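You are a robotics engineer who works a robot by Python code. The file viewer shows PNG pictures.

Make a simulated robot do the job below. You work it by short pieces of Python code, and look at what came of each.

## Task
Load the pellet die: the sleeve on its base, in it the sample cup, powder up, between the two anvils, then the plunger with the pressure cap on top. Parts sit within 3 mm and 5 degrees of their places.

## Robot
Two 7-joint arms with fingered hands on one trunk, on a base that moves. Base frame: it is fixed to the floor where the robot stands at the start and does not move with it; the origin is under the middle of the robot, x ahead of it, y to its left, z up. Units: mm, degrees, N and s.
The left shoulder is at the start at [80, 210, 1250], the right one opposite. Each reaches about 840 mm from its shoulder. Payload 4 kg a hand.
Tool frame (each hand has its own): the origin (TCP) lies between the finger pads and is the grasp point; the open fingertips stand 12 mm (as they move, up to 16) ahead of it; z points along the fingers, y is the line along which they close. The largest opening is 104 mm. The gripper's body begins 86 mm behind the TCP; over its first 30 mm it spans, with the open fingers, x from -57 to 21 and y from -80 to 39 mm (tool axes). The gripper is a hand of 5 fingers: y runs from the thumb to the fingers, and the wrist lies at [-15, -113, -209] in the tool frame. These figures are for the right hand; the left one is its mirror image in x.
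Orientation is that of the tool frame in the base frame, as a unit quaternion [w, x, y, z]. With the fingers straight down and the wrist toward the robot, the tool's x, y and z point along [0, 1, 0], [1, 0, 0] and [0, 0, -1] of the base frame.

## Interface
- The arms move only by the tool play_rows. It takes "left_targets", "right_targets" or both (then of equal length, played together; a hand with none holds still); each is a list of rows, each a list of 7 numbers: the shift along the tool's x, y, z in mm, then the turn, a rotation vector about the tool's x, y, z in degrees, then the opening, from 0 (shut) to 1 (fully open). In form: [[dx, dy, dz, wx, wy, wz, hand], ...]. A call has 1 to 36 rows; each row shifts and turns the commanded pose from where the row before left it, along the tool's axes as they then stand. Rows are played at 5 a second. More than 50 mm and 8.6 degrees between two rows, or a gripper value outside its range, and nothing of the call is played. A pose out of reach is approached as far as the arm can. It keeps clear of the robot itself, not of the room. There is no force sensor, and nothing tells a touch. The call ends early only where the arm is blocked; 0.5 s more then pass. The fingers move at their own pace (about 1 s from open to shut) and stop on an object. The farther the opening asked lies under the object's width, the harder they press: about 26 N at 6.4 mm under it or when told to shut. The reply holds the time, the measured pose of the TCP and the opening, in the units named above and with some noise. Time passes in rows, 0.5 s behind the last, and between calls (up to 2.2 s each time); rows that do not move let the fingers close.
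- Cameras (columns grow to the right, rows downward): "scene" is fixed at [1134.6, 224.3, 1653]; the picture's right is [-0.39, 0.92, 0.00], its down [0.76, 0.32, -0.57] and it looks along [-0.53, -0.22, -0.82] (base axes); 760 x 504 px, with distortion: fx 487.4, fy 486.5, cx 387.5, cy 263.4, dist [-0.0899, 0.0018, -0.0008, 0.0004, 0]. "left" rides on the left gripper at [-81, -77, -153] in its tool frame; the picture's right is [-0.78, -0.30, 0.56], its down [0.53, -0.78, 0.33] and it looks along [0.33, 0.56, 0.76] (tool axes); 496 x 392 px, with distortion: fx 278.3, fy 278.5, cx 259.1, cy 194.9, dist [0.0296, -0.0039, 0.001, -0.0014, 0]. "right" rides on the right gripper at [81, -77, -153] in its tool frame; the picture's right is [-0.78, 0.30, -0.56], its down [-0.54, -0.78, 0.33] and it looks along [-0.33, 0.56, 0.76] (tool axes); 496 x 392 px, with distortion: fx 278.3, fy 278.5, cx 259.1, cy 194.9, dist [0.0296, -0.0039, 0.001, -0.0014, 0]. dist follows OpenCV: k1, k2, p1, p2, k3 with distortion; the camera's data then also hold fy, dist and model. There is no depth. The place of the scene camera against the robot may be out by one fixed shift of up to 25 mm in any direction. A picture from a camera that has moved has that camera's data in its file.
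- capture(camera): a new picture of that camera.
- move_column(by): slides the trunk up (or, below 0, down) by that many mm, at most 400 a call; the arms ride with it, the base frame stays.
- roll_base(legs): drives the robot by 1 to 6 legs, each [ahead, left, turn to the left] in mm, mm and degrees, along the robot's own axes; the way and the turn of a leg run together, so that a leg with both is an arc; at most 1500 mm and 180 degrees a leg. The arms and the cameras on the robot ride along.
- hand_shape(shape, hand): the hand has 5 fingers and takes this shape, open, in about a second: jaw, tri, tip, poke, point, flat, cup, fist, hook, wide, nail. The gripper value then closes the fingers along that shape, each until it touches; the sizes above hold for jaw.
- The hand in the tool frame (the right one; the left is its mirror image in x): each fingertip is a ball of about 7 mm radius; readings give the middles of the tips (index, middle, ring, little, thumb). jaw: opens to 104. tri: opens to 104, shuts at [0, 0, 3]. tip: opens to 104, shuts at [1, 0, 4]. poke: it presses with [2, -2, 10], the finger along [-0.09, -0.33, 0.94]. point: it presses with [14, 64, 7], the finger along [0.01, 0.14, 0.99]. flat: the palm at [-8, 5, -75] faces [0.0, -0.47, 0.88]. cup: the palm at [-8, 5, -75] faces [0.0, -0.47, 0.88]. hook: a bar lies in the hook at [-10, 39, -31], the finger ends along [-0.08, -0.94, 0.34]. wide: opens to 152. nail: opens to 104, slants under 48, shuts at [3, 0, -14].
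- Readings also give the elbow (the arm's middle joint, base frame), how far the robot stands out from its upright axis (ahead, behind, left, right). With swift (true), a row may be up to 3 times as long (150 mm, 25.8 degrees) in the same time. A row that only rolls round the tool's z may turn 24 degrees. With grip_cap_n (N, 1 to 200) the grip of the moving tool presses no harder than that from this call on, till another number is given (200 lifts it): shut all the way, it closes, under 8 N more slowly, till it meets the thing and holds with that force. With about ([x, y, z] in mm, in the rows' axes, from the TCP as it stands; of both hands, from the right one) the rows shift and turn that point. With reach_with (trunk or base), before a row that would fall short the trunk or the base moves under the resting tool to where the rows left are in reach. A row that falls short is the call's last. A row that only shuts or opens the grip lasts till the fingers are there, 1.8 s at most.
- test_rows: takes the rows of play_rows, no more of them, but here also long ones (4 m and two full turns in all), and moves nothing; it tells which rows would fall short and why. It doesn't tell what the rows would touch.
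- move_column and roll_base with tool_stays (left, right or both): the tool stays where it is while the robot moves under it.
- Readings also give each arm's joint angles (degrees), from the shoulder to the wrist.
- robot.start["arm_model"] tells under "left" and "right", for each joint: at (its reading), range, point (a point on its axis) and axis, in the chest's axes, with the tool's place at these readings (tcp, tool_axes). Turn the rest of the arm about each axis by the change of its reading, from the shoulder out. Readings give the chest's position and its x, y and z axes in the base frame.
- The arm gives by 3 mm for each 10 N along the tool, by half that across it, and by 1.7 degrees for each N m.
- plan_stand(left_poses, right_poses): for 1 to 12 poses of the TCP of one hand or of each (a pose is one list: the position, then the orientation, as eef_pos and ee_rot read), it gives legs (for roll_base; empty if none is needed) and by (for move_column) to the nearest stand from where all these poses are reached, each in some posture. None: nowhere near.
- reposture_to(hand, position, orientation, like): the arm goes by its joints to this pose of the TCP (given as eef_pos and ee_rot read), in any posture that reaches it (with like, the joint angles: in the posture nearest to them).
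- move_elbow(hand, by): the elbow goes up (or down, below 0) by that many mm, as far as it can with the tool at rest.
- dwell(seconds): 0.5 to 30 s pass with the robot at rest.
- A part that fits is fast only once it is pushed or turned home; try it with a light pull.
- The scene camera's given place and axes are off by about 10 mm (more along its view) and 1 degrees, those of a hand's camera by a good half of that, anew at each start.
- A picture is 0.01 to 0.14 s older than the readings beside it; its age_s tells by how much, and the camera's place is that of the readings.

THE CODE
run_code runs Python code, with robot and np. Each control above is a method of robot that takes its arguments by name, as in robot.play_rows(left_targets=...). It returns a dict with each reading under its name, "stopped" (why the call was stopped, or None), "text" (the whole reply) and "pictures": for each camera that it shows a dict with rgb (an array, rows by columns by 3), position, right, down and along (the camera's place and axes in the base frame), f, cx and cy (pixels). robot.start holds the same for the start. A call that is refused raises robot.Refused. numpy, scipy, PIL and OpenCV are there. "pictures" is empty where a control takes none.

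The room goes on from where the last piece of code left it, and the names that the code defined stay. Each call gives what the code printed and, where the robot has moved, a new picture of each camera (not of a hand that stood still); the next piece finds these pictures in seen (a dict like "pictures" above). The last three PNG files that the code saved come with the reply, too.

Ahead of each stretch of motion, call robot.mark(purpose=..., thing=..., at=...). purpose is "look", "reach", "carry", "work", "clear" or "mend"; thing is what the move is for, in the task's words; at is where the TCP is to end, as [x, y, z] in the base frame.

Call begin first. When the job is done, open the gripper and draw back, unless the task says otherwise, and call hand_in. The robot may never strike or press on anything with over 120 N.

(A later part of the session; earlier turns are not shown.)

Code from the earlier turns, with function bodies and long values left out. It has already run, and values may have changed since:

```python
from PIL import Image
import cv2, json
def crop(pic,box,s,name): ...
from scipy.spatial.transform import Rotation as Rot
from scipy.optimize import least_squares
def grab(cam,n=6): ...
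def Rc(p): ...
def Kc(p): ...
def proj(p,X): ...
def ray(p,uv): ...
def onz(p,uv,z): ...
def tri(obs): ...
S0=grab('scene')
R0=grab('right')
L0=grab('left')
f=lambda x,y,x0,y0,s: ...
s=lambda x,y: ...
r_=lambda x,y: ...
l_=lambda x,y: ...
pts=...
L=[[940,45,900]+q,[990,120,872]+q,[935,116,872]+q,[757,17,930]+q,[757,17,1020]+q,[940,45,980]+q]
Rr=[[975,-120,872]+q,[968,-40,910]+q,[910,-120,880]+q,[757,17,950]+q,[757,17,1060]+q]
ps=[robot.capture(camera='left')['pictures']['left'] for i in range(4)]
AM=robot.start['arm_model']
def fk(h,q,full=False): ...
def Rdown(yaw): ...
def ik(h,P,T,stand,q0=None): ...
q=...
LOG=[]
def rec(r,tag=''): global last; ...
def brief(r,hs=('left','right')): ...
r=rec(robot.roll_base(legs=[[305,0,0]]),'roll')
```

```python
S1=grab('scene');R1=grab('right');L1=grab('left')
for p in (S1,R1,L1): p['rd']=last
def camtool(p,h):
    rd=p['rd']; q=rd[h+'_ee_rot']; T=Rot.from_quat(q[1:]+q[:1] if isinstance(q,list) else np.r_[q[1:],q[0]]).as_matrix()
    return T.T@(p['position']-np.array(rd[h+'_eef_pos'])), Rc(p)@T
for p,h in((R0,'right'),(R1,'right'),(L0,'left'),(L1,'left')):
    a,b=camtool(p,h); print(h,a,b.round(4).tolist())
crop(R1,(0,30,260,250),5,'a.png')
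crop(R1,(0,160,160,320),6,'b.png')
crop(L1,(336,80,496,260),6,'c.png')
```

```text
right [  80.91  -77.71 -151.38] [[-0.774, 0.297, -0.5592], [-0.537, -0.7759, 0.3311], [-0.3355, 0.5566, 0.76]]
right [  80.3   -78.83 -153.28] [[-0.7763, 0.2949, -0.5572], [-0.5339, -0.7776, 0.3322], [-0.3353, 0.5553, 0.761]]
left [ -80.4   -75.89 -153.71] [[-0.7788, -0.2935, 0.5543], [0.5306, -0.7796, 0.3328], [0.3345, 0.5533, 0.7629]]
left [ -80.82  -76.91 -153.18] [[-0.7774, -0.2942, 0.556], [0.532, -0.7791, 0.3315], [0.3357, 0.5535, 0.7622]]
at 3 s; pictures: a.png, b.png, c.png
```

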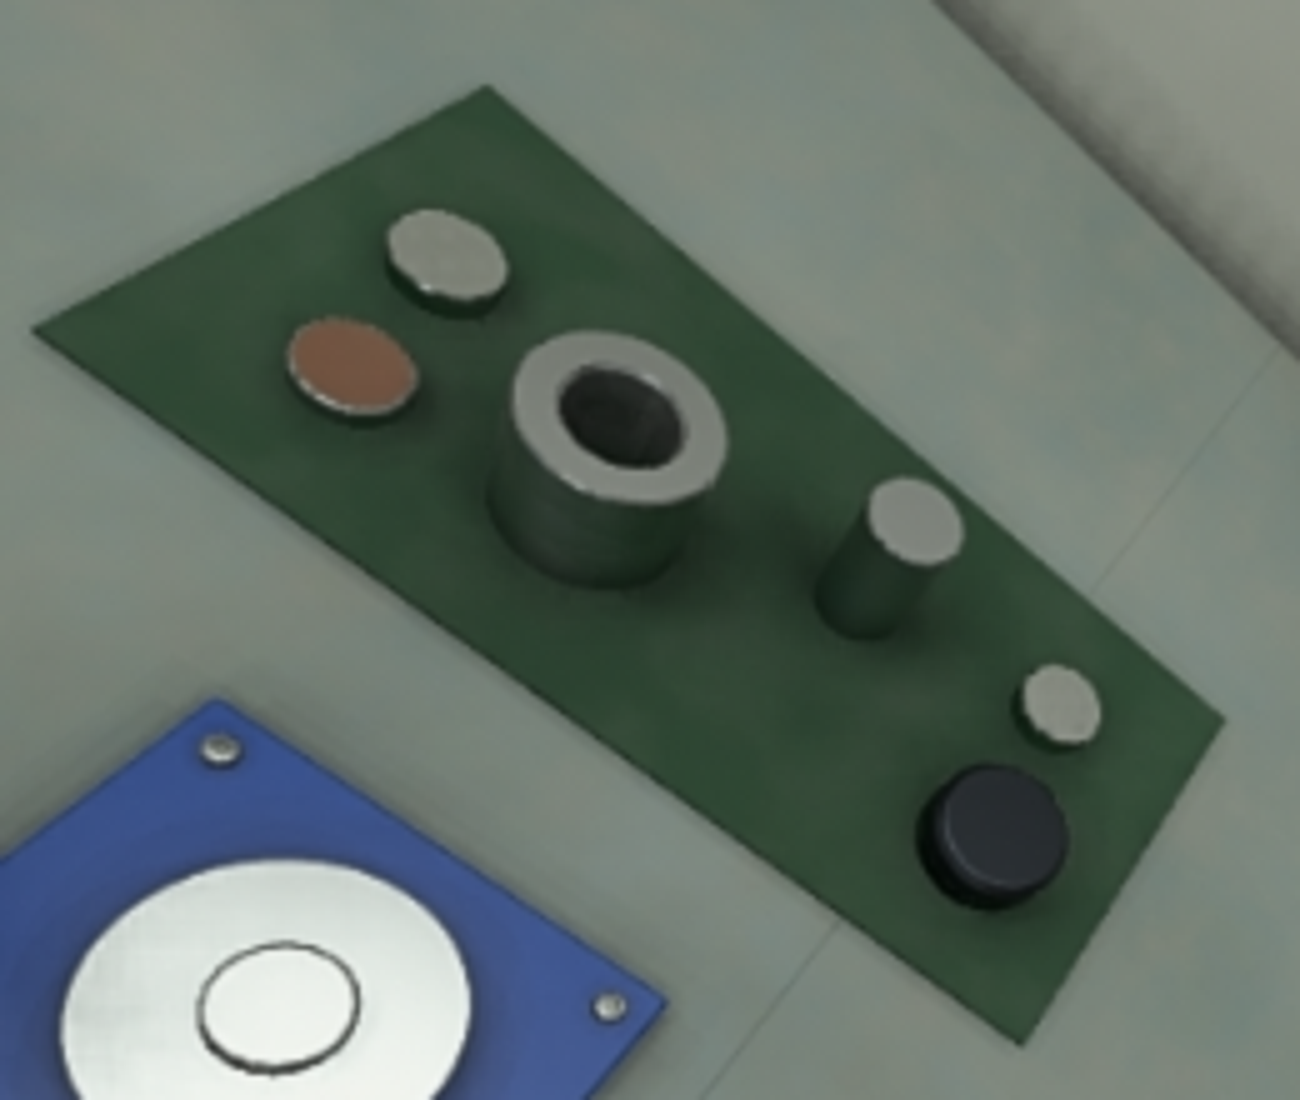

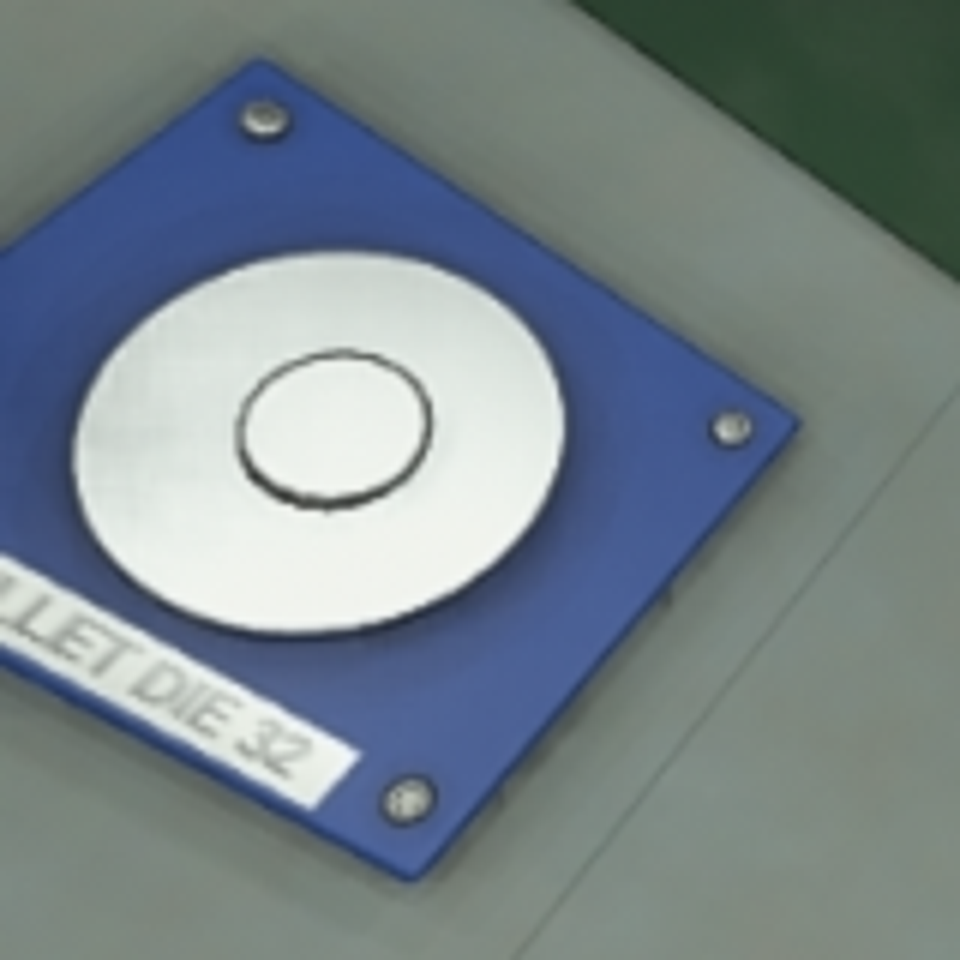

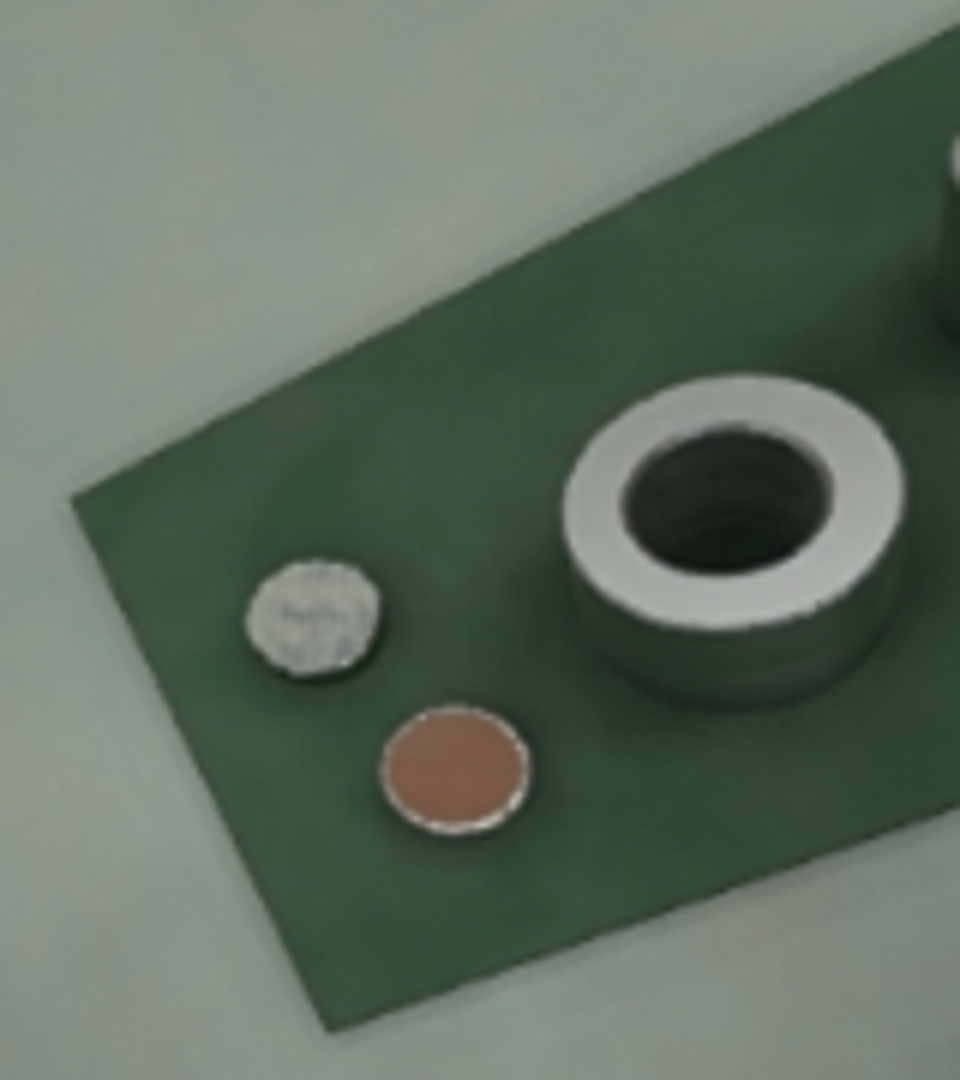

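```python
S0['cam']=S1['cam']='scene';R0['cam']=R1['cam']='right';L0['cam']=L1['cam']='left'
CAL={c:np.zeros(6) for c in('scene','left','right')}
def camp(p,cal=None):
    e=(cal or CAL)[p['cam']]; R=Rc(p)
    return Rot.from_rotvec(np.radians(e[3:])).as_matrix()@R, p['position']+R.T@e[:3]
def pj(p,X,cal=None,RC=None):
    R,C=RC if RC is not None else camp(p,cal); Xc=(np.atleast_2d(X)-C)@R.T
    x=Xc[:,0]/Xc[:,2];y=Xc[:,1]/Xc[:,2];k1,k2,p1,p2,k3=p['dist'];r2=x*x+y*y;g=1+k1*r2+k2*r2*r2
    return np.c_[p['f']*(x*g+2*p1*x*y+p2*(r2+2*x*x))+p['cx'],p['fy']*(y*g+p1*(r2+2*y*y)+2*p2*x*y)+p['cy']]
def cor(p):
    q=dict(p);R,C=camp(p);q['position']=C;q['right'],q['down'],q['along']=R;return q
r1=lambda x,y:f(x,y,0,30,5); r1b=lambda x,y:f(x,y,0,160,6); l1=lambda x,y:f(x,y,336,80,6)
OB={k:[(S0,a),(R0,b),(L0,c)] for k,(a,b,c) in pts.items()}
OB['plunger']=[(S0,s(389,547)),(R0,r_(719,221)),(R1,r1(915,520))]
OB['anvR']=[(S0,s(235,527)),(R0,r_(801,403)),(R1,r1(1062,704))]
OB['boss']+=[(R1,r1b(336,426))]
OB['sleeve']+=[(R1,r1(620,416)),(L1,l1(731,501))]
OB['cup']+=[(R1,r1(353,366)),(L1,l1(455,769))]
OB['anvL']+=[(R1,r1(447,255)),(L1,l1(314,617))]
OB['screw3']+=[(R1,r1b(264,117))];OB['screw4']+=[(R1,r1b(731,428))];OB['screw1']+=[(R1,r1b(408,801))]
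OB['matc']+=[(R1,r1(31,330)),(L1,l1(330,1034))]
OB['mat2']=[(S0,s(296,261)),(R0,r_(789,626)),(R1,r1(1022,1046))]
OB['mat3']=[(S0,s(47,581)),(R0,r_(908,451)),(R1,r1(1225,719))]
OB['mat4']=[(L0,l_(36,360)),(R1,r1(487,85)),(L1,l1(70,499))]
keys=list(OB)
X0=np.array([tri(OB[k])[0] for k in keys])
def res(v):
    cal={'scene':v[:6],'left':v[6:12],'right':v[12:18]};X=v[18:].reshape(-1,3);o=[]
    for k,x in zip(keys,X):
        for p,uv in OB[k]: o+=list((pj(p,x,cal)[0]-uv)/0.25)
    o+=list(v[:6]/[15,15,15,.7,.7,.7])+list(v[6:12]/[3,3,3,.4,.4,.4])+list(v[12:18]/[3,3,3,.4,.4,.4])
    D=dict(zip(keys,X))
    for g in (['matc','mat2','mat3','mat4'],['screw1','screw2','screw3','screw4'],['anvL','anvR']):
        z=np.array([D[k][2] for k in g]);o+=list((z-z.mean())/.2)
    return np.array(o)
sol=least_squares(res,np.r_[np.zeros(18),X0.ravel()],loss='soft_l1')
v=sol.x;CAL={'scene':v[:6],'left':v[6:12],'right':v[12:18]};print(CAL,np.sqrt(np.mean(sol.fun**2)))
sd=np.sqrt(np.diag(np.linalg.inv(sol.jac.T@sol.jac)));print(sd[:18])
PT=dict(zip(keys,v[18:].reshape(-1,3)))
for k,sd_ in zip(keys,sd[18:].reshape(-1,3)):print(k,PT[k],sd_,[np.round(pj(p,PT[k])[0]-uv,1).tolist() for p,uv in OB[k]])
```

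```text
{'scene': array([-6.23,  5.3 , 25.66,  0.1 ,  0.35, -0.53]), 'left': array([ 3.59, -6.94, -0.06, -0.21,  0.78, -0.36]), 'right': array([-5.36, -1.05, -5.13, -0.4 , -0.47, -0.19])} 0.7910768257186389
[6.49 4.79 3.87 0.27 0.2  0.12 3.74 5.93 2.77 0.18 0.21 0.18 5.62 2.92 4.06 0.09 0.11 0.09]
boss [759.32  17.84 892.43] [4.27 5.19 3.57] [[-0.2, -0.0], [0.2, -0.1], [-0.3, 0.1], [0.0, 0.2]]
sleeve [938.63  44.62 922.9 ] [4.26 5.17 3.59] [[0.0, -0.4], [0.1, 0.3], [-0.3, 0.2], [-0.0, 0.1], [-0.2, -0.3]]
cup [932.07 114.49 876.64] [4.26 5.19 3.65] [[0.0, 0.1], [0.2, 0.3], [-0.1, -0.2], [-0.4, -0.1], [0.1, 0.0]]
anvL [983.4  119.23 879.04] [4.26 5.2  3.66] [[0.0, 0.1], [0.0, -0.1], [0.0, -0.0], [-0.3, 0.1], [0.1, -0.2]]
screw1 [705.42 -33.89 874.26] [4.28 5.2  3.59] [[0.1, -0.0], [0.0, -0.4], [0.3, 0.2], [0.1, -0.1]]
screw2 [718.77  80.82 874.25] [4.29 5.21 3.59] [[-0.0, -0.0], [0.3, -0.4], [0.1, 0.5]]
screw3 [814.08  69.99 874.32] [4.27 5.2  3.59] [[-0.1, 0.2], [0.2, -0.2], [0.2, 0.3], [-0.1, 0.0]]
screw4 [800.34 -44.63 874.28] [4.26 5.21 3.59] [[-0.1, -0.0], [-0.1, -0.1], [0.4, 0.1], [0.0, -0.2]]
matc [893.3  172.13 866.76] [4.26 5.22 3.66] [[-0.0, -0.0], [-0.4, -0.1], [-0.3, -0.2], [0.0, 0.2], [0.1, -0.1]]
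plunger [966.79 -38.08 926.77] [4.24 5.19 3.64] [[0.0, 0.0], [0.4, 0.0], [-0.1, 0.0]]
anvR [ 973.04 -117.13  879.04] [4.25 5.22 3.67] [[0.0, -0.0], [0.2, 0.2], [-0.0, -0.1]]
mat2 [ 854.22 -162.6   866.75] [4.26 5.24 3.66] [[0.2, -0.1], [-0.0, 0.1], [0.2, -0.2]]
mat3 [1021.27 -182.02  866.82] [4.26 5.24 3.67] [[-0.1, 0.1], [0.0, 0.1], [-0.2, 0.0]]
mat4 [1061.46  153.27  866.79] [4.31 5.23 3.67] [[-0.0, -0.0], [-0.3, 0.3], [-0.1, -0.4]]
at 3 s; pictures: none, as the robot has not moved
```

```python
CAMT={'right':np.array([81,-77,-153.]),'left':np.array([-81,-77,-153.])}
def q2R(q): return Rot.from_quat([q[1],q[2],q[3],q[0]]).as_matrix()
# nominal camera rotation in the tool frame: looks at a point ahead of the TCP
RCT={'right':np.array([[-0.7779,0.2952,-0.5548],[-0.5330,-0.7777,0.3334],[-0.3330,0.5551,0.7622]]),}
RCT['right']=np.mean([camtool(R0,'right')[1],camtool(R1,'right')[1]]+[np.diag([-1,1,1.])@camtool(p,'left')[1]@np.diag([-1,1,1.]) for p in (L0,L1)],0)
U,_,Vt=np.linalg.svd(RCT['right']);RCT['right']=U@Vt
RCT['left']=np.diag([-1,1,1.])@RCT['right']@np.diag([-1,1,1.])
print(RCT['right'].round(4).tolist())
def toolpose(p):
    h=p['cam'];T=Rc(p).T@RCT[h];return p['position']-T@CAMT[h],T
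def tipsW(p,h=None):
    P,T=toolpose(p);return P+np.array(p['rd'][p['cam']+'_fingertips'])@T.T
def sphere_outline(p,X,r,n=40):
    R,C=camp(p);d=X-C;D=np.linalg.norm(d);d/=D;u=np.cross(d,[0.1,0.2,1]);u/=np.linalg.norm(u);w=np.cross(d,u)
    a=np.linspace(0,2*np.pi,n);rr=r*np.sqrt(1-(r/D)**2)
    return pj(p,X-d*r*r/D+rr*(np.outer(np.cos(a),u)+np.outer(np.sin(a),w)))
def show(p,box,sc,name,curves=(),dots=(),gain=1.0,gamma=1.0):
    a=p['f32'] if 'f32' in p else p['rgb'].astype(float)
    a=np.clip(255*(a*gain/255)**gamma,0,255).astype(np.uint8)
    im=Image.fromarray(a).crop(box);im=np.array(im.resize((im.width*sc,im.height*sc),Image.BICUBIC))
    cols=[(255,0,0),(255,255,0),(0,255,255),(255,0,255),(0,255,0)]
    T=lambda uv:((np.array(uv)-box[:2]+.5)*sc-.5)
    for i,c in enumerate(curves): cv2.polylines(im,[np.round(np.clip(T(c),-9999,9999)*16).astype(np.int32)],False,cols[i%5],1,cv2.LINE_AA,4)
    for i,c in enumerate(dots):
        for u in np.atleast_2d(c): cv2.circle(im,tuple(np.round(np.clip(T(u),-9999,9999)*16).astype(int).tolist()),20,cols[i%5],-1,cv2.LINE_AA,4)
    if name: Image.fromarray(im).save(name)
    return im
def hcat(ims,name):
    H=max(i.shape[0] for i in ims);Image.fromarray(np.hstack([np.pad(i,((0,H-i.shape[0]),(0,4),(0,0))) for i in ims])).save(name)
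def tipviews():
    o=[]
    for p,b1,b2 in((R0,(265,150,345,215),(215,300,295,365)),(L0,(185,155,265,220),(245,310,325,375))):
        cs=[sphere_outline(p,x,7) for x in tipsW(p)]
        o.append([show(p,b,8,None,cs,gamma=.7) for b in(b1,b2)])
    hcat(o[0],'a.png');hcat(o[1],'b.png')
    cs=[sphere_outline(S1,x,7) for x in np.r_[tipsW(R1),tipsW(L1)]]
    hcat([show(S1,(200,130,300,225),7,None,cs,gamma=.7),show(S1,(455,320,555,400),7,None,cs,gamma=.7)],'c.png')
tipviews()
```

```text
[[-0.7766, 0.2949, -0.5567], [-0.5334, -0.778, 0.3319], [-0.3352, 0.5547, 0.7615]]
at 3 s; pictures: a.png, b.png, c.png
```

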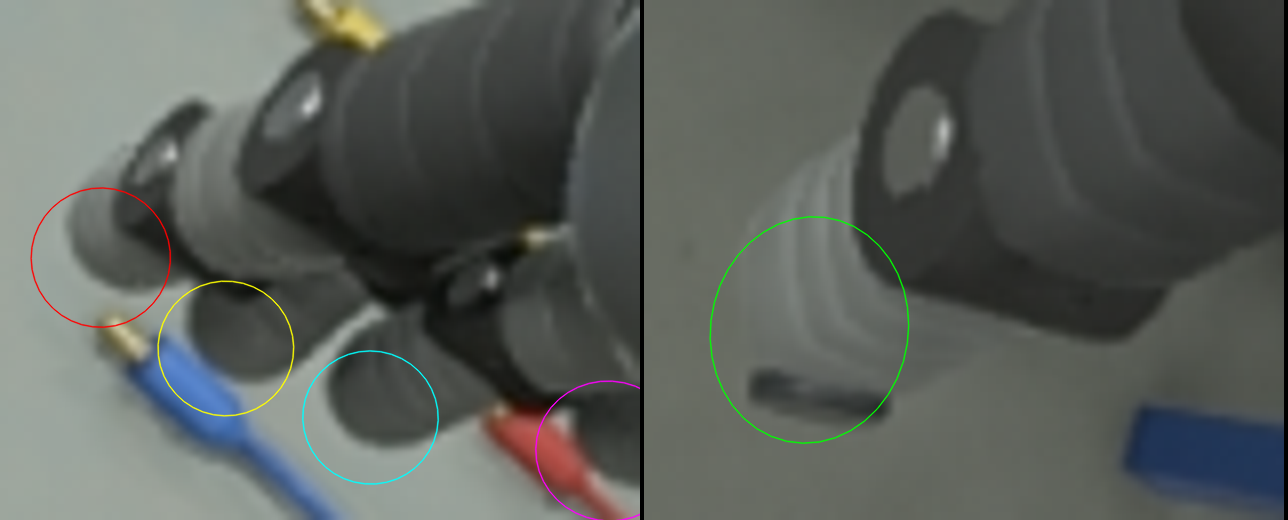

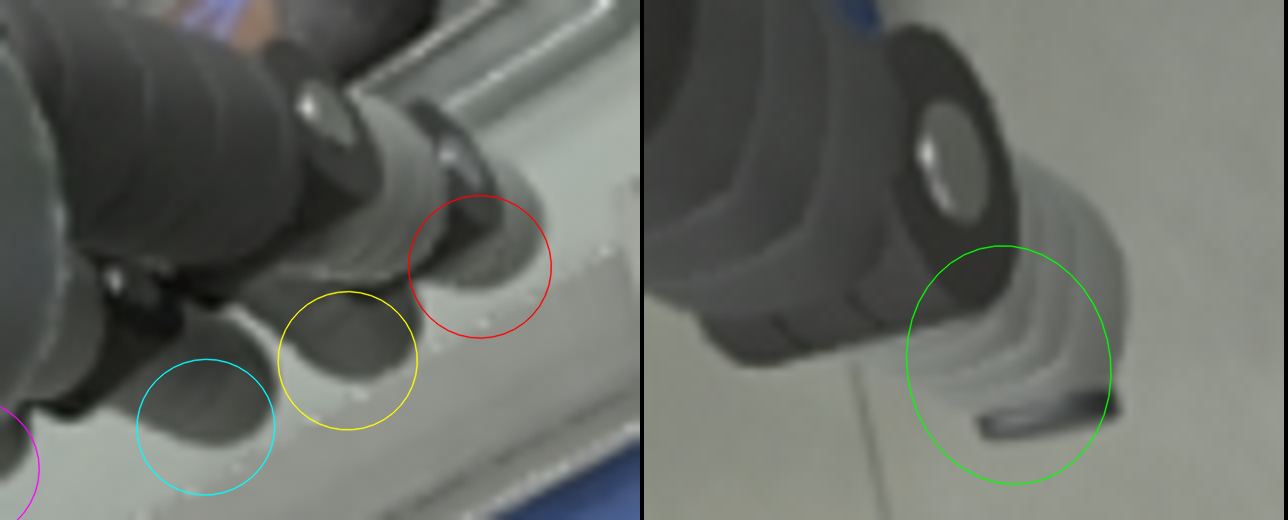

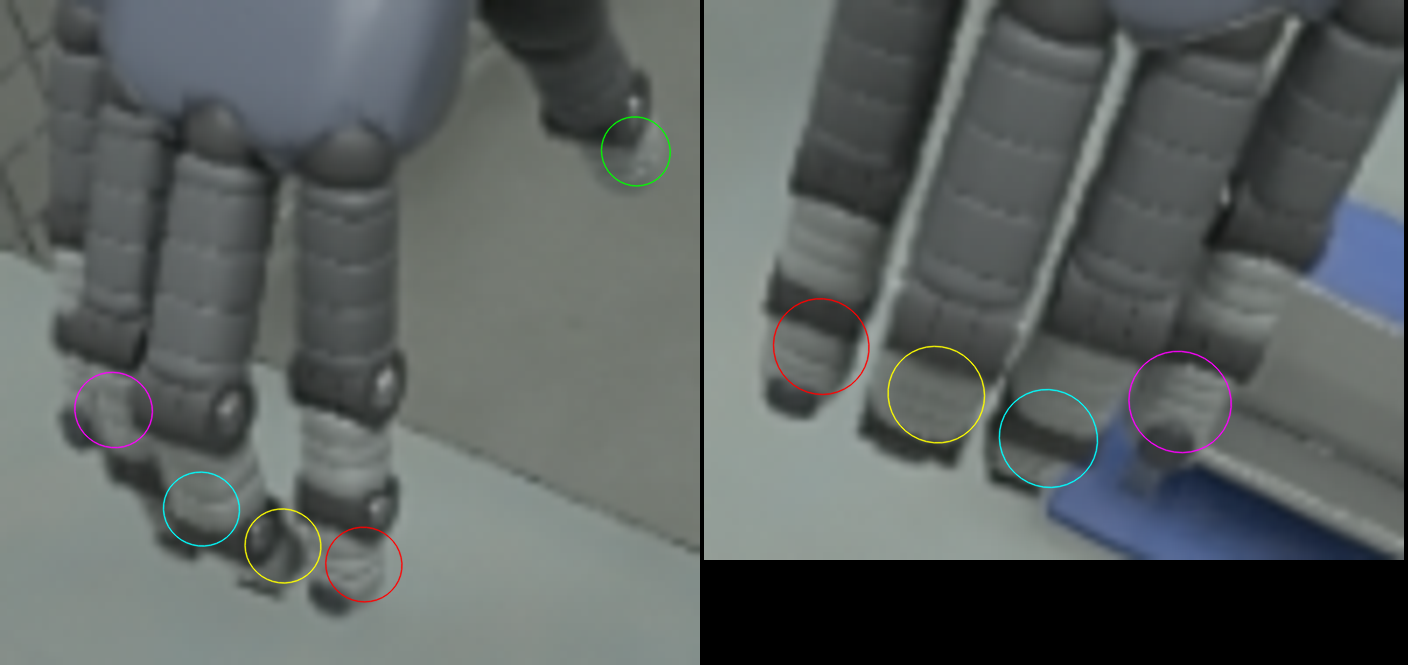

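```python
from scipy.ndimage import map_coordinates, gaussian_filter1d
TIPOBS=[]  # (picture, point in tool frame, uv, sigma)
for p,x0,y0,l in((R0,265,150,[(133,221),(251,317),(392,383)]),(L0,185,155,[(478,222),(358,316),(213,382)])):
    for i,(x,y) in enumerate(l): TIPOBS.append((p,tipsW(p)[i],f(x,y,x0,y0,8),1.2))
TIPOBS.append((R0,tipsW(R0)[4],f(850-644,300,215,300,8),2.5))
TIPOBS.append((L0,tipsW(L0)[4],f(1028-644,318,245,310,8),2.5))
# scene model
G=dict(mx=957.5,my=-4.8,ma=-6.8,mw=168.3,ml=337.2,mz=866.8,
 px=759.6,py=18.1,pa=-6.6,pw=112.,pl=132.,pz=872.,
 bx=759.3,by=17.8,bz=892.4,br=15.5,dz=885.,dr=40.,
 sx=938.6,sy=44.6,sz=922.9,sR=29.,sr=17.,
 cx=932.1,cy=114.5,cz=876.6,cr=15.7,
 lx=983.4,ly=119.2,az=879.,ar=15.5,rx=973.,ry=-117.1,
 ux=966.8,uy=-38.1,uz=926.8,ur=15.5)
def circ(x,y,z,r,t): a=2*np.pi*t; return np.c_[x+r*np.cos(a),y+r*np.sin(a),z+0*a]
def rect(x,y,z,ang,w,l,t):
    k=np.floor(t*4).astype(int)%4;u=(t*4-np.floor(t*4))*2-1
    lx=np.choose(k,[1+0*u,-u,-1+0*u,u])*w/2;ly=np.choose(k,[u,1+0*u,-u,-1+0*u])*l/2
    c,s_=np.cos(np.radians(ang)),np.sin(np.radians(ang));return np.c_[x+c*lx-s_*ly,y+s_*lx+c*ly,z+0*u]
CUR={'mat':lambda g,t:rect(g['mx'],g['my'],g['mz'],g['ma'],g['mw'],g['ml'],t),
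 'plate':lambda g,t:rect(g['px'],g['py'],g['pz'],g['pa'],g['pw'],g['pl'],t),
 'boss':lambda g,t:circ(g['bx'],g['by'],g['bz'],g['br'],t),
 'disc':lambda g,t:circ(g['bx'],g['by'],g['dz'],g['dr'],t),
 'slO':lambda g,t:circ(g['sx'],g['sy'],g['sz'],g['sR'],t),
 'slI':lambda g,t:circ(g['sx'],g['sy'],g['sz'],g['sr'],t),
 'cup':lambda g,t:circ(g['cx'],g['cy'],g['cz'],g['cr'],t),
 'anvL':lambda g,t:circ(g['lx'],g['ly'],g['az'],g['ar'],t),
 'anvR':lambda g,t:circ(g['rx'],g['ry'],g['az'],g['ar'],t),
 'plg':lambda g,t:circ(g['ux'],g['uy'],g['uz'],g['ur'],t)}
tt=np.linspace(0,0.99999,161)
def overlay(p,box,sc,name,names=None,**k): return show(p,box,sc,name,[pj(p,CUR[n](G,tt)) for n in (names or CUR)],**k)
overlay(S1,(180,260,440,504),4,'a.png');overlay(R1,(0,30,260,320),4,'b.png');overlay(L0,(280,0,496,170),5,'c.png')
```

```text
at 3 s; pictures: a.png, b.png, c.png
```

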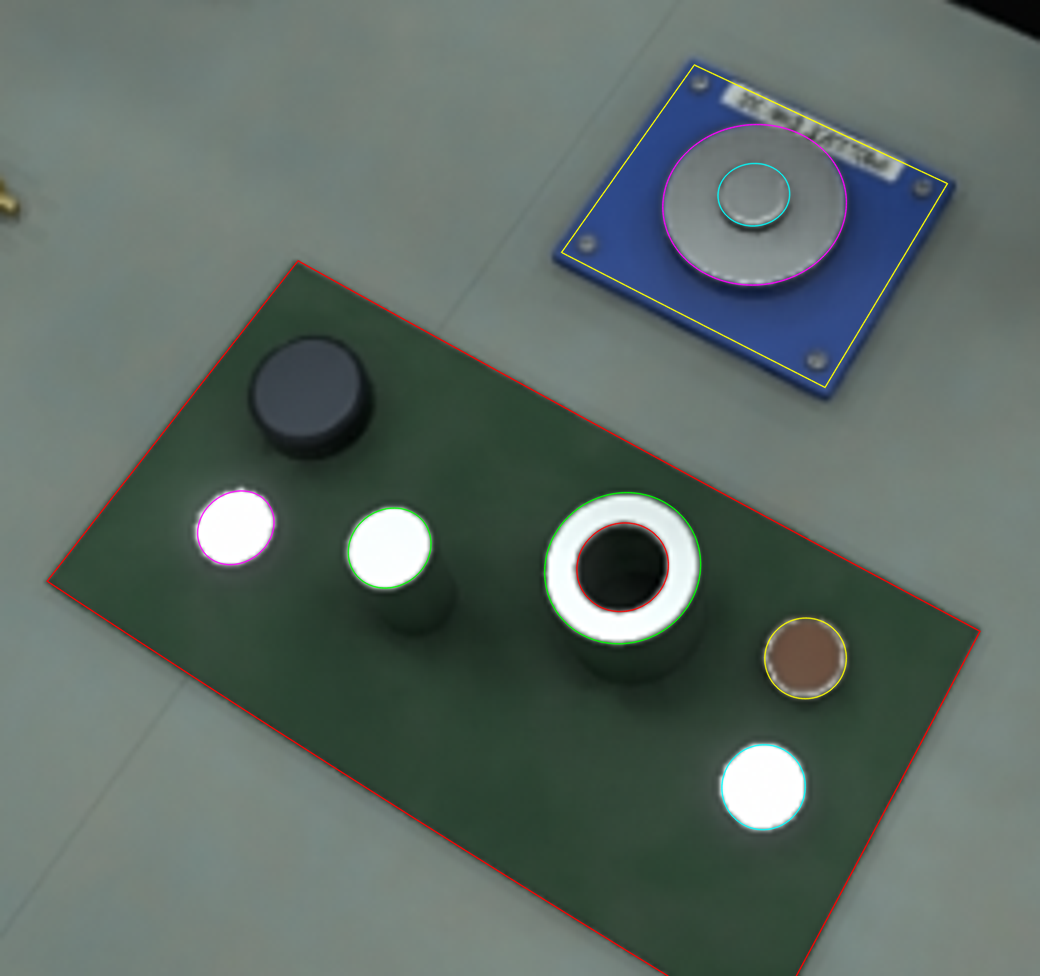

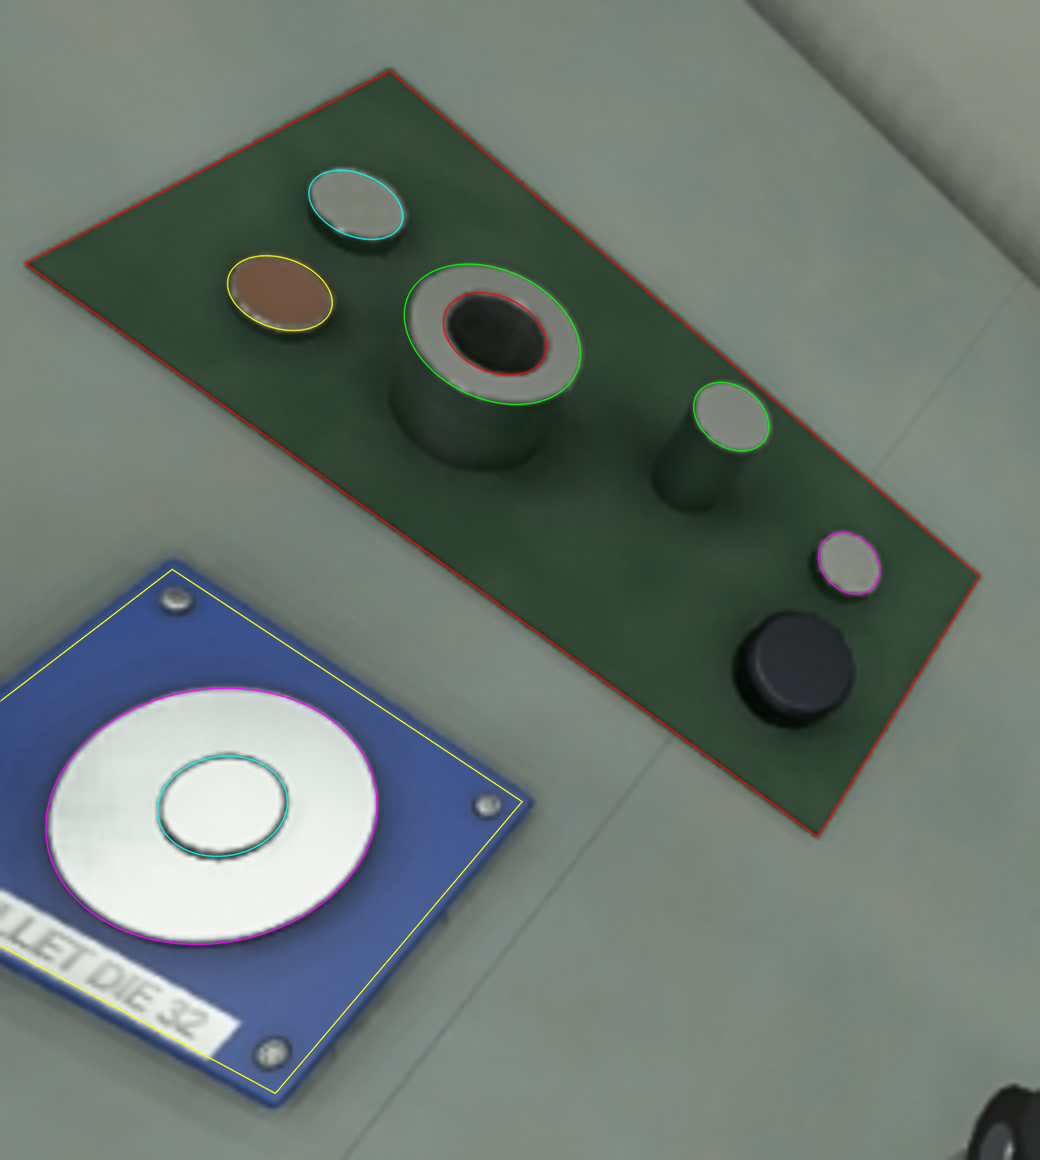

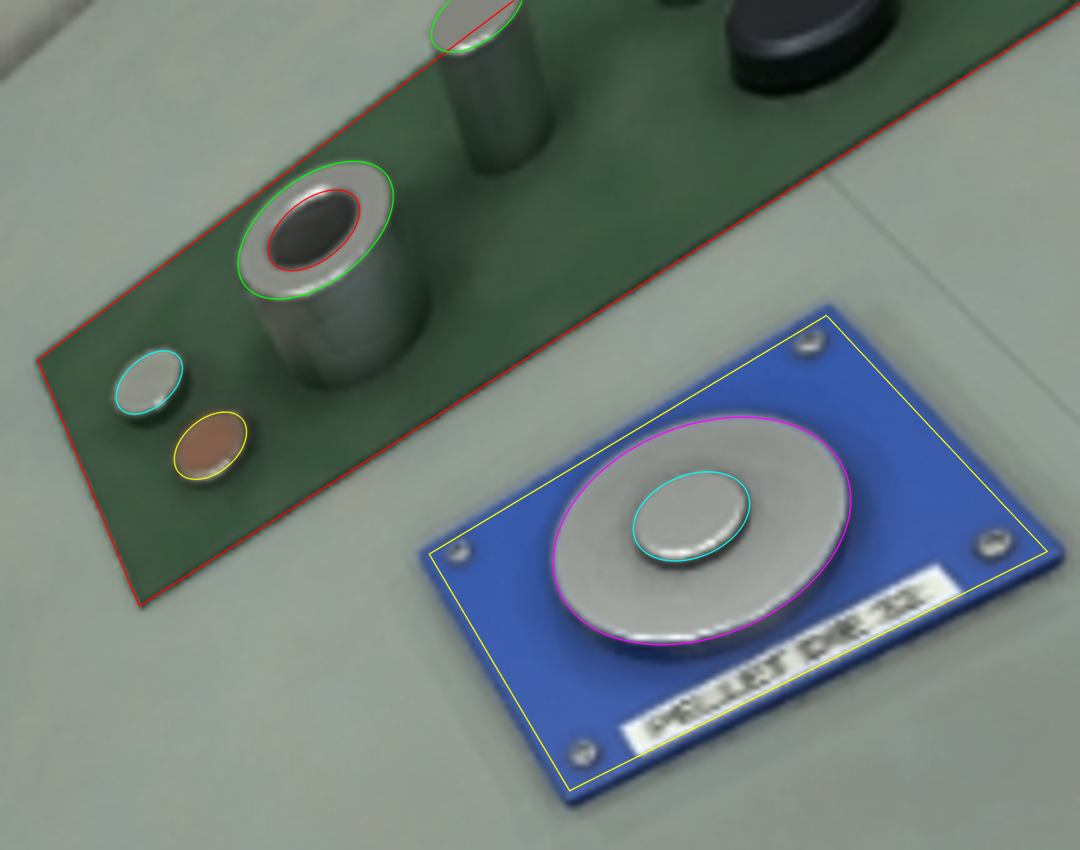

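```python
G.update(pw=116.5,pl=136.5,tz=864.5)
def rect_sil(x,y,zt,zb,ang,w,l,t,C):
    X=rect(x,y,zt,ang,w,l,t);k=np.floor(t*4).astype(int)%4;a=np.radians(ang+90*k)
    facing=(np.cos(a)*(C[0]-X[:,0])+np.sin(a)*(C[1]-X[:,1]))>0
    X[facing,2]=zb;return X
def curve(n,g,t,C):
    if n=='mat': return rect_sil(g['mx'],g['my'],g['mz'],g['tz'],g['ma'],g['mw'],g['ml'],t,C)
    if n=='plate': return rect_sil(g['px'],g['py'],g['pz'],g['tz'],g['pa'],g['pw'],g['pl'],t,C)
    return CUR[n](g,t)
# sign of the brightness step going outward
SGN={'mat':1,'plate':1,'boss':-1,'disc':-1,'slO':-1,'slI':1,'cup':-1,'anvL':-1,'anvR':-1,'plg':-1}
def lum(p):
    if 'lum' not in p: 
        a=p['f32'] if 'f32' in p else p['rgb'].astype(float); p['lum']=a[...,0]*.5+a[...,1]*.5
    return p['lum']
def search(p,uv,nrm,sgn,W=2.0,thr=6):
    ss=np.arange(-W-1,W+1.01,.1);P=uv[:,None]+nrm[:,None]*ss[None,:,None]
    tg=np.c_[-nrm[:,1],nrm[:,0]][:,None];L=lum(p)
    prof=np.mean([map_coordinates(L,[(P+k*tg)[...,1],(P+k*tg)[...,0]],order=1,mode='nearest') for k in(-.5,0,.5)],0)
    g=gaussian_filter1d(prof,5,axis=1,order=1,mode='nearest')*10
    g=g*sgn if sgn else np.abs(g)
    g2=g[:,10:-10];i=g2.argmax(1);m=g2.max(1);ok=(m>thr)&(i>0)&(i<g2.shape[1]-1)
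    H,Wd=L.shape;ok&=(uv[:,0]>4)&(uv[:,0]<Wd-5)&(uv[:,1]>4)&(uv[:,1]<H-5)
    return uv+nrm*ss[10:-10][i][:,None],ok,m
def edges(p,n,W=2.0,N=None,mask=None):
    R,C=camp(p);N=N or (120 if n=='mat' else 72 if n in('plate','disc','slO') else 40)
    t=(np.arange(N)+.5)/N
    if n in('mat','plate'): t=t[np.abs((t*4)%1-.5)<.46]
    X=curve(n,G,t,C);front=((X-C)@R[2])>0.55*np.linalg.norm(X-C,axis=1);t=t[front];X=X[front]
    if len(t)==0: return None
    uv=pj(p,X);d=pj(p,curve(n,G,t+1e-4,C))-uv;d/=np.linalg.norm(d,axis=1)[:,None];nrm=np.c_[-d[:,1],d[:,0]]
    e,ok,m=search(p,uv,nrm,SGN[n],W,thr=8)
    if mask is not None: ok&=mask(uv)
    if ok.sum()<5:return None
    return dict(p=p,n=n,t=t[ok],e=e[ok],nrm=nrm[ok])
VIEWS=[(S1,list(CUR),None),(R0,list(CUR),None),(L0,list(CUR),None),(R1,list(CUR),None),(L1,['mat','slO','slI','cup','anvL'],None)]
CAMS=('scene','left','right')
def BA(iters=2,W=2.0,verbose=True,posefree=(0.15,0.03)):
    global CAL,ED
    ks=list(G)
    for it in range(iters):
        ED=[e for p,ns,mk in VIEWS for n in ns for e in [edges(p,n,W,mask=mk)] if e]
        def un(v): return {c:v[6*i:6*i+6] for i,c in enumerate(CAMS)},dict(zip(ks,v[18:]))
        g0=np.array([G[k] for k in ks])
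        def res(v,split=False):
            cal,g=un(v);o=[];rc={}
            for e in ED:
                p=e['p']
                if id(p) not in rc: rc[id(p)]=camp(p,cal)
                RC=rc[id(p)];o.append(((pj(p,curve(e['n'],g,e['t'],RC[1]),RC=RC)-e['e'])*e['nrm']).sum(1)/0.3)
            if split: return o
            for p,X,uv,sg in TIPOBS: o.append((pj(p,X,cal)[0]-uv)/sg)
            o+=[v[:6]/[15,15,15,.7,.7,.7],v[6:12]/[4,4,4,.4,.4,.4],v[12:18]/[4,4,4,.4,.4,.4],(v[18:]-g0)/30]
            return np.concatenate(o)
        sol=least_squares(res,np.r_[np.concatenate([CAL[c] for c in CAMS]),g0],loss='soft_l1',x_scale='jac')
        CAL,g=un(sol.x);G.update(g)
    sd=np.sqrt(np.diag(np.linalg.inv(sol.jac.T@sol.jac)))
    if verbose:
        print(CAL);print('sd',sd[:18]);print({k:round(float(x),2) for k,x in G.items()})
        o=res(sol.x,True)
        for p,_,_ in VIEWS:
            print(p['cam'],' '.join('%s:%.2f/%.2f'%(e['n'],np.median(x)*.3,np.std(x)*.3) for e,x in zip(ED,o) if e['p'] is p))
        print('tips',[np.round(pj(p,X)[0]-uv,1).tolist() for p,X,uv,sg in TIPOBS])
BA(3)
tipviews()
```

```text
{'scene': array([-4.03,  7.32, 26.23, -0.29,  0.23, -0.4 ]), 'left': array([ 3.63, -4.38, -4.21,  0.16,  0.78, -0.6 ]), 'right': array([-9.06,  1.6 , -9.24, -0.26, -0.48, -0.1 ])}
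sd [1.07 1.6  0.67 0.09 0.06 0.04 0.57 0.62 1.03 0.04 0.05 0.04 0.52 0.57 1.03 0.03 0.03 0.03]
{'mx': 952.03, 'my': -2.81, 'ma': -6.61, 'mw': 169.91, 'ml': 339.2, 'mz': 865.26, 'px': 753.64, 'py': 19.69, 'pa': -6.58, 'pw': 119.59, 'pl': 139.79, 'pz': 869.76, 'bx': 753.5, 'by': 19.8, 'bz': 891.03, 'br': 14.41, 'dz': 884.56, 'dr': 39.7, 'sx': 933.68, 'sy': 46.4, 'sz': 920.66, 'sR': 28.44, 'sr': 16.9, 'cx': 926.24, 'cy': 116.58, 'cz': 874.96, 'cr': 15.93, 'lx': 978.01, 'ly': 121.41, 'az': 877.48, 'ar': 15.71, 'rx': 967.83, 'ry': -115.49, 'ux': 961.89, 'uy': -36.43, 'uz': 924.46, 'ur': 15.65, 'tz': 863.56}
scene mat:0.00/0.11 plate:-0.00/0.35 boss:0.05/0.18 disc:-0.09/0.34 slO:0.10/0.11 slI:-0.20/0.12 cup:-0.10/0.18 anvL:0.00/0.17 anvR:-0.02/0.15 plg:-0.00/0.11
right mat:-0.09/0.20 plate:0.09/0.12 boss:-0.20/0.23 disc:-0.10/0.24 slO:-0.20/0.62 slI:0.40/0.39 cup:-0.00/0.42 anvL:0.00/0.30 anvR:-0.20/0.18 plg:-0.05/0.59
left mat:-0.01/0.10 plate:0.10/0.25 boss:-0.10/0.23 disc:-0.10/0.24 slO:-0.20/0.27 slI:0.25/0.27 cup:-0.01/0.26 anvL:-0.10/0.20 plg:-0.40/0.26
right mat:-0.00/0.15 plate:-0.11/0.25 boss:0.20/0.20 disc:0.10/0.13 slO:-0.20/0.30 slI:0.30/0.37 cup:0.00/0.30 anvL:-0.15/0.32 anvR:0.10/0.16 plg:-0.01/0.20
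left mat:0.09/0.17 slO:0.11/0.17 slI:-0.25/0.55 cup:-0.01/0.13 anvL:0.10/0.27
tips [[-0.0, 0.9], [0.4, 0.2], [0.5, 0.5], [0.4, 0.7], [-0.8, 0.7], [-0.0, 0.7], [1.6, -5.9], [-2.9, -5.9]]
at 3 s; pictures: a.png, b.png, c.png
```

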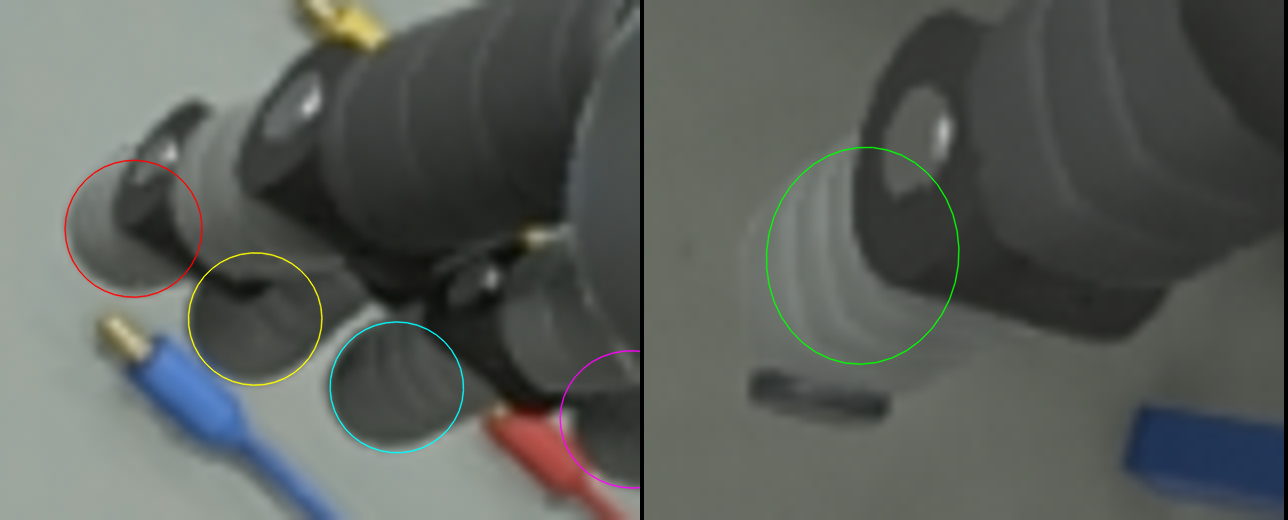

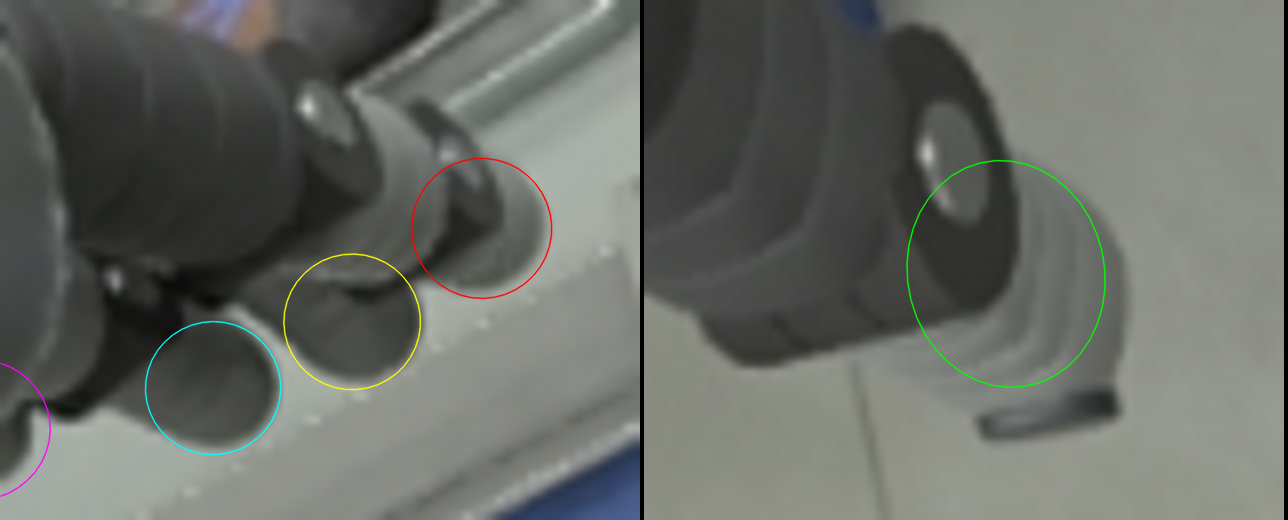

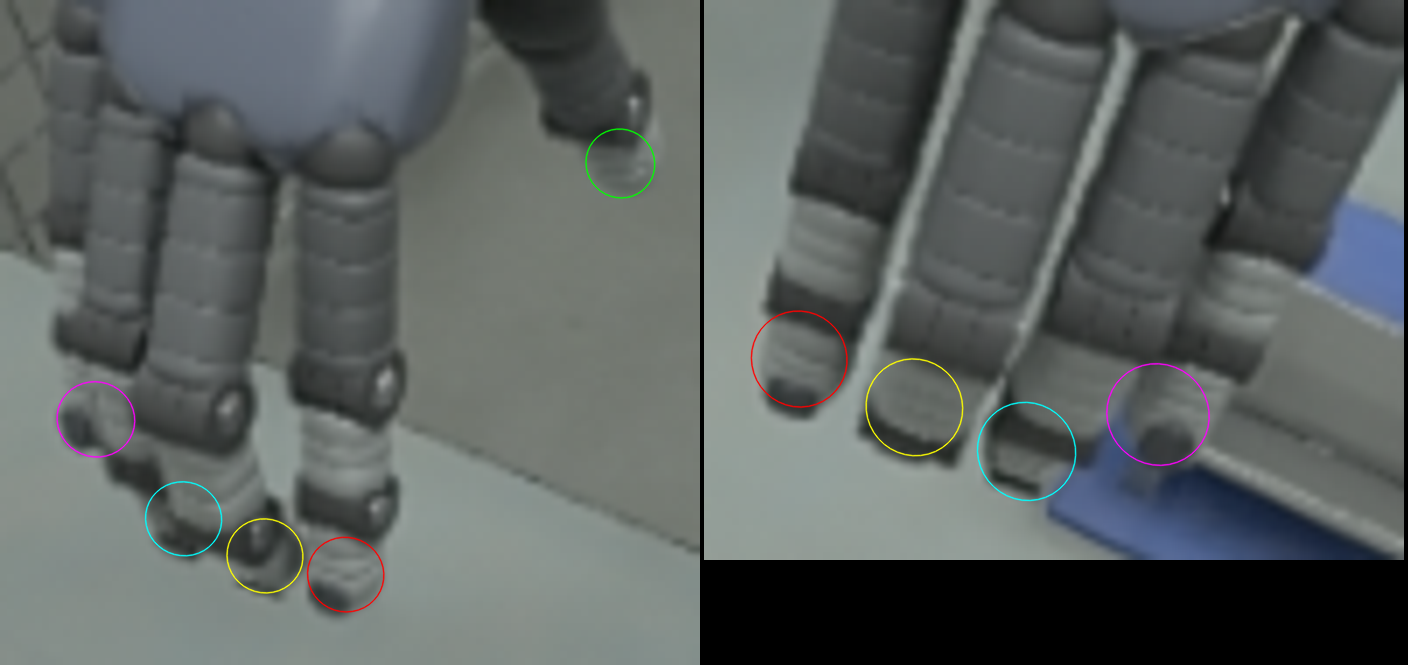

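```python
robot.mark(purpose='reach',thing='sleeve',at=[934,46,905])
r=rec(robot.hand_shape(shape='tri',hand='left'),'tri');brief(r)
```

```text
t 3.8 stopped None
left [857.3, 222.1, 1157.2] [0.0, 0.708, 0.706, -0.001] open 102.2 tri 
  tips [[-9.7, 58.0, 3.1], [8.6, 59.0, 3.9], [24.9, -7.3, -52.1], [37.0, -8.8, -57.3], [0.1, -58.8, 2.2]] 
  q [21.7, 63.7, -22.5, 95.7, 25.3, -115.5, 15.3] elbow [626.6, 313.4, 1101.5]
right [751.7, -121.4, 1150.6] [0.0, 0.707, 0.707, 0.0] open 103.6 jaw 
  tips [[6.1, 57.9, 3.2], [-11.7, 58.9, 4.3], [-28.6, 59.4, 0.2], [-43.5, 57.2, -19.2], [0.1, -58.8, 1.5]] 
  q [-52.4, 66.6, 39.3, 116.7, -55.2, -115.4, -30.2] elbow [542.4, 10.7, 1119.2]
at 4 s; pictures: scene
```

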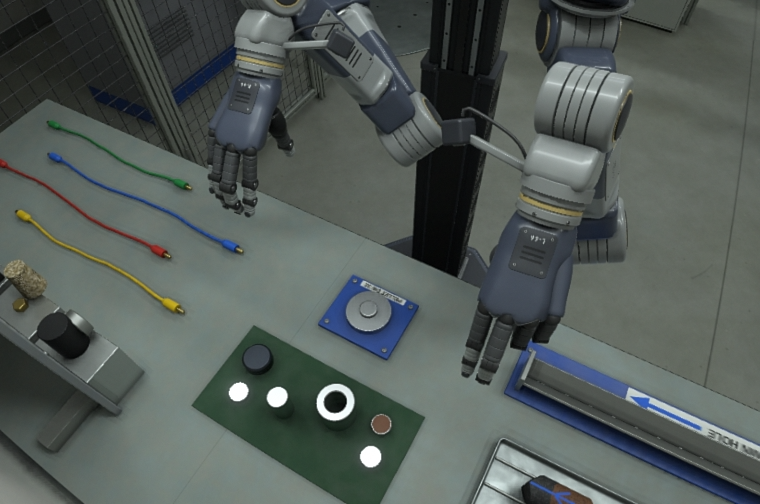

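```python
from scipy.spatial.transform import Slerp
from scipy.interpolate import PchipInterpolator
def now(h):
    p=robot.capture(camera=h)['pictures'][h];p['cam']=h;return toolpose(p)
def yawof(T): return np.degrees(np.arctan2(T[1,1],T[0,1]))
def tiltof(T): return np.degrees(Rot.from_matrix(T@Rdown(yawof(T)).T).as_rotvec())
def mkrows(P0,T0,o0,way,n=None,v=32,w=6.0,ease=True):
    # way: list of (P,T,opening); smooth path through them
    Ps=np.array([P0]+[x[0] for x in way],float);Ts=Rot.from_matrix([T0]+[x[1] for x in way]);os_=[o0]+[x[2] for x in way]
    seg=np.array([max(np.linalg.norm(Ps[i+1]-Ps[i])/v,np.degrees((Ts[i].inv()*Ts[i+1]).magnitude())/w,1e-3) for i in range(len(way))])
    u=np.r_[0,np.cumsum(seg)];n=n or max(1,int(np.ceil(u[-1]*(1.25 if ease else 1))))
    x=np.arange(n+1)/n
    if ease: x=x-0.6*np.sin(2*np.pi*x)/(2*np.pi)*0.7
    uu=np.clip(x*u[-1],0,u[-1]);PP=PchipInterpolator(u,Ps)(uu);TT=Slerp(u,Ts)(uu).as_matrix();oo=np.interp(uu,u,os_)
    rows=[]
    for i in range(n):
        rows.append([float(a) for a in np.r_[TT[i].T@(PP[i+1]-PP[i]),np.degrees(Rot.from_matrix(TT[i].T@TT[i+1]).as_rotvec()),oo[i+1]]])
    return rows
OP={'left':1.0,'right':1.0}
def plan(left=None,right=None,n=None,**k):
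    W={h:w for h,w in(('left',left),('right',right)) if w};st={h:now(h) for h in W}
    n=n or max(len(mkrows(*st[h],OP[h],W[h],**k)) for h in W)
    return {h+'_targets':mkrows(*st[h],OP[h],W[h],n=n,**k) for h in W}
def play(rows,tag='',**k):
    r=rec(robot.play_rows(**rows,**k),tag)
    for h in('left','right'):
        if h+'_targets' in rows:
            OP[h]=rows[h+'_targets'][-1][6];P,T=now(h)
            print(h,'cam-pose',P,'yaw %.2f'%yawof(T),'tilt',tiltof(T)[:2],'| read',r[h+'_eef_pos'],'open',r[h+'_opening'],'\n  tips',r[h+'_fingertips'],'q',r[h+'_joint angles'],'elbow',r[h+'_elbow'])
    print('t',r['time_s'],'stopped',r['stopped']);return r
def snap(c,n=6):
    p=grab(c,n);p['cam']=c;p['rd']=last;return p
def fake(h,P,T):
    p=dict(L1 if h=='left' else R1);R=RCT[h]@T.T;p['right'],p['down'],p['along']=R;p['position']=np.array(P)+T@CAMT[h];return p
for h in('left','right'):
    P,T=now(h);print(h,P,yawof(T),tiltof(T))
for P,yaw in(([760,-140,960],45),([780,-150,960],60),([800,-140,950],70),([760,-130,940],45)):
    p=fake('right',P,Rdown(yaw));print(P,yaw,p['position'],pj(p,np.array([[753.5,20,885],[753.5,20,941],[753.5,20,1000]])).round(0).tolist())
rows=plan(left=[([934,46,975],Rdown(-30),.8)],right=[([968,-115.5,935],Rdown(45),.5)])
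print(len(rows['left_targets']));print(robot.test_rows(**rows)['text'])
```

```text
left [ 857.1   222.33 1157.25] -0.12367885063055607 [-0.11  0.14  0.  ]
right [ 751.07 -120.66 1149.86] 0.11797617948966585 [-0.04  0.08  0.  ]
[760, -140, 960] 45 [ 648.28 -137.17 1113.  ] [[162.0, 104.0], [183.0, 64.0], [214.0, 2.0]]
[780, -150, 960] 60 [ 671.35 -176.18 1113.  ] [[183.0, 96.0], [205.0, 57.0], [239.0, -1.0]]
[800, -140, 950] 70 [ 697.55 -184.65 1103.  ] [[195.0, 96.0], [219.0, 57.0], [257.0, -3.0]]
[760, -130, 940] 45 [ 648.28 -127.17 1093.  ] [[172.0, 101.0], [196.0, 58.0], [234.0, -12.0]]
12
every row is in reach
left fingertips at the last pose, as now bent (base frame): [[980.0, 8.0, 972.0], [989.0, 24.0, 971.0], [940.0, 70.0, 1027.0], [944.0, 82.0, 1032.0], [883.0, 75.0, 973.0]]
right fingertips at the last pose, as now bent (base frame): [[1005.0, -72.0, 933.0], [1018.0, -84.0, 932.0], [1030.0, -96.0, 936.0], [1039.0, -108.0, 955.0], [926.0, -159.0, 934.0]]
at 4 s; pictures: scene
```

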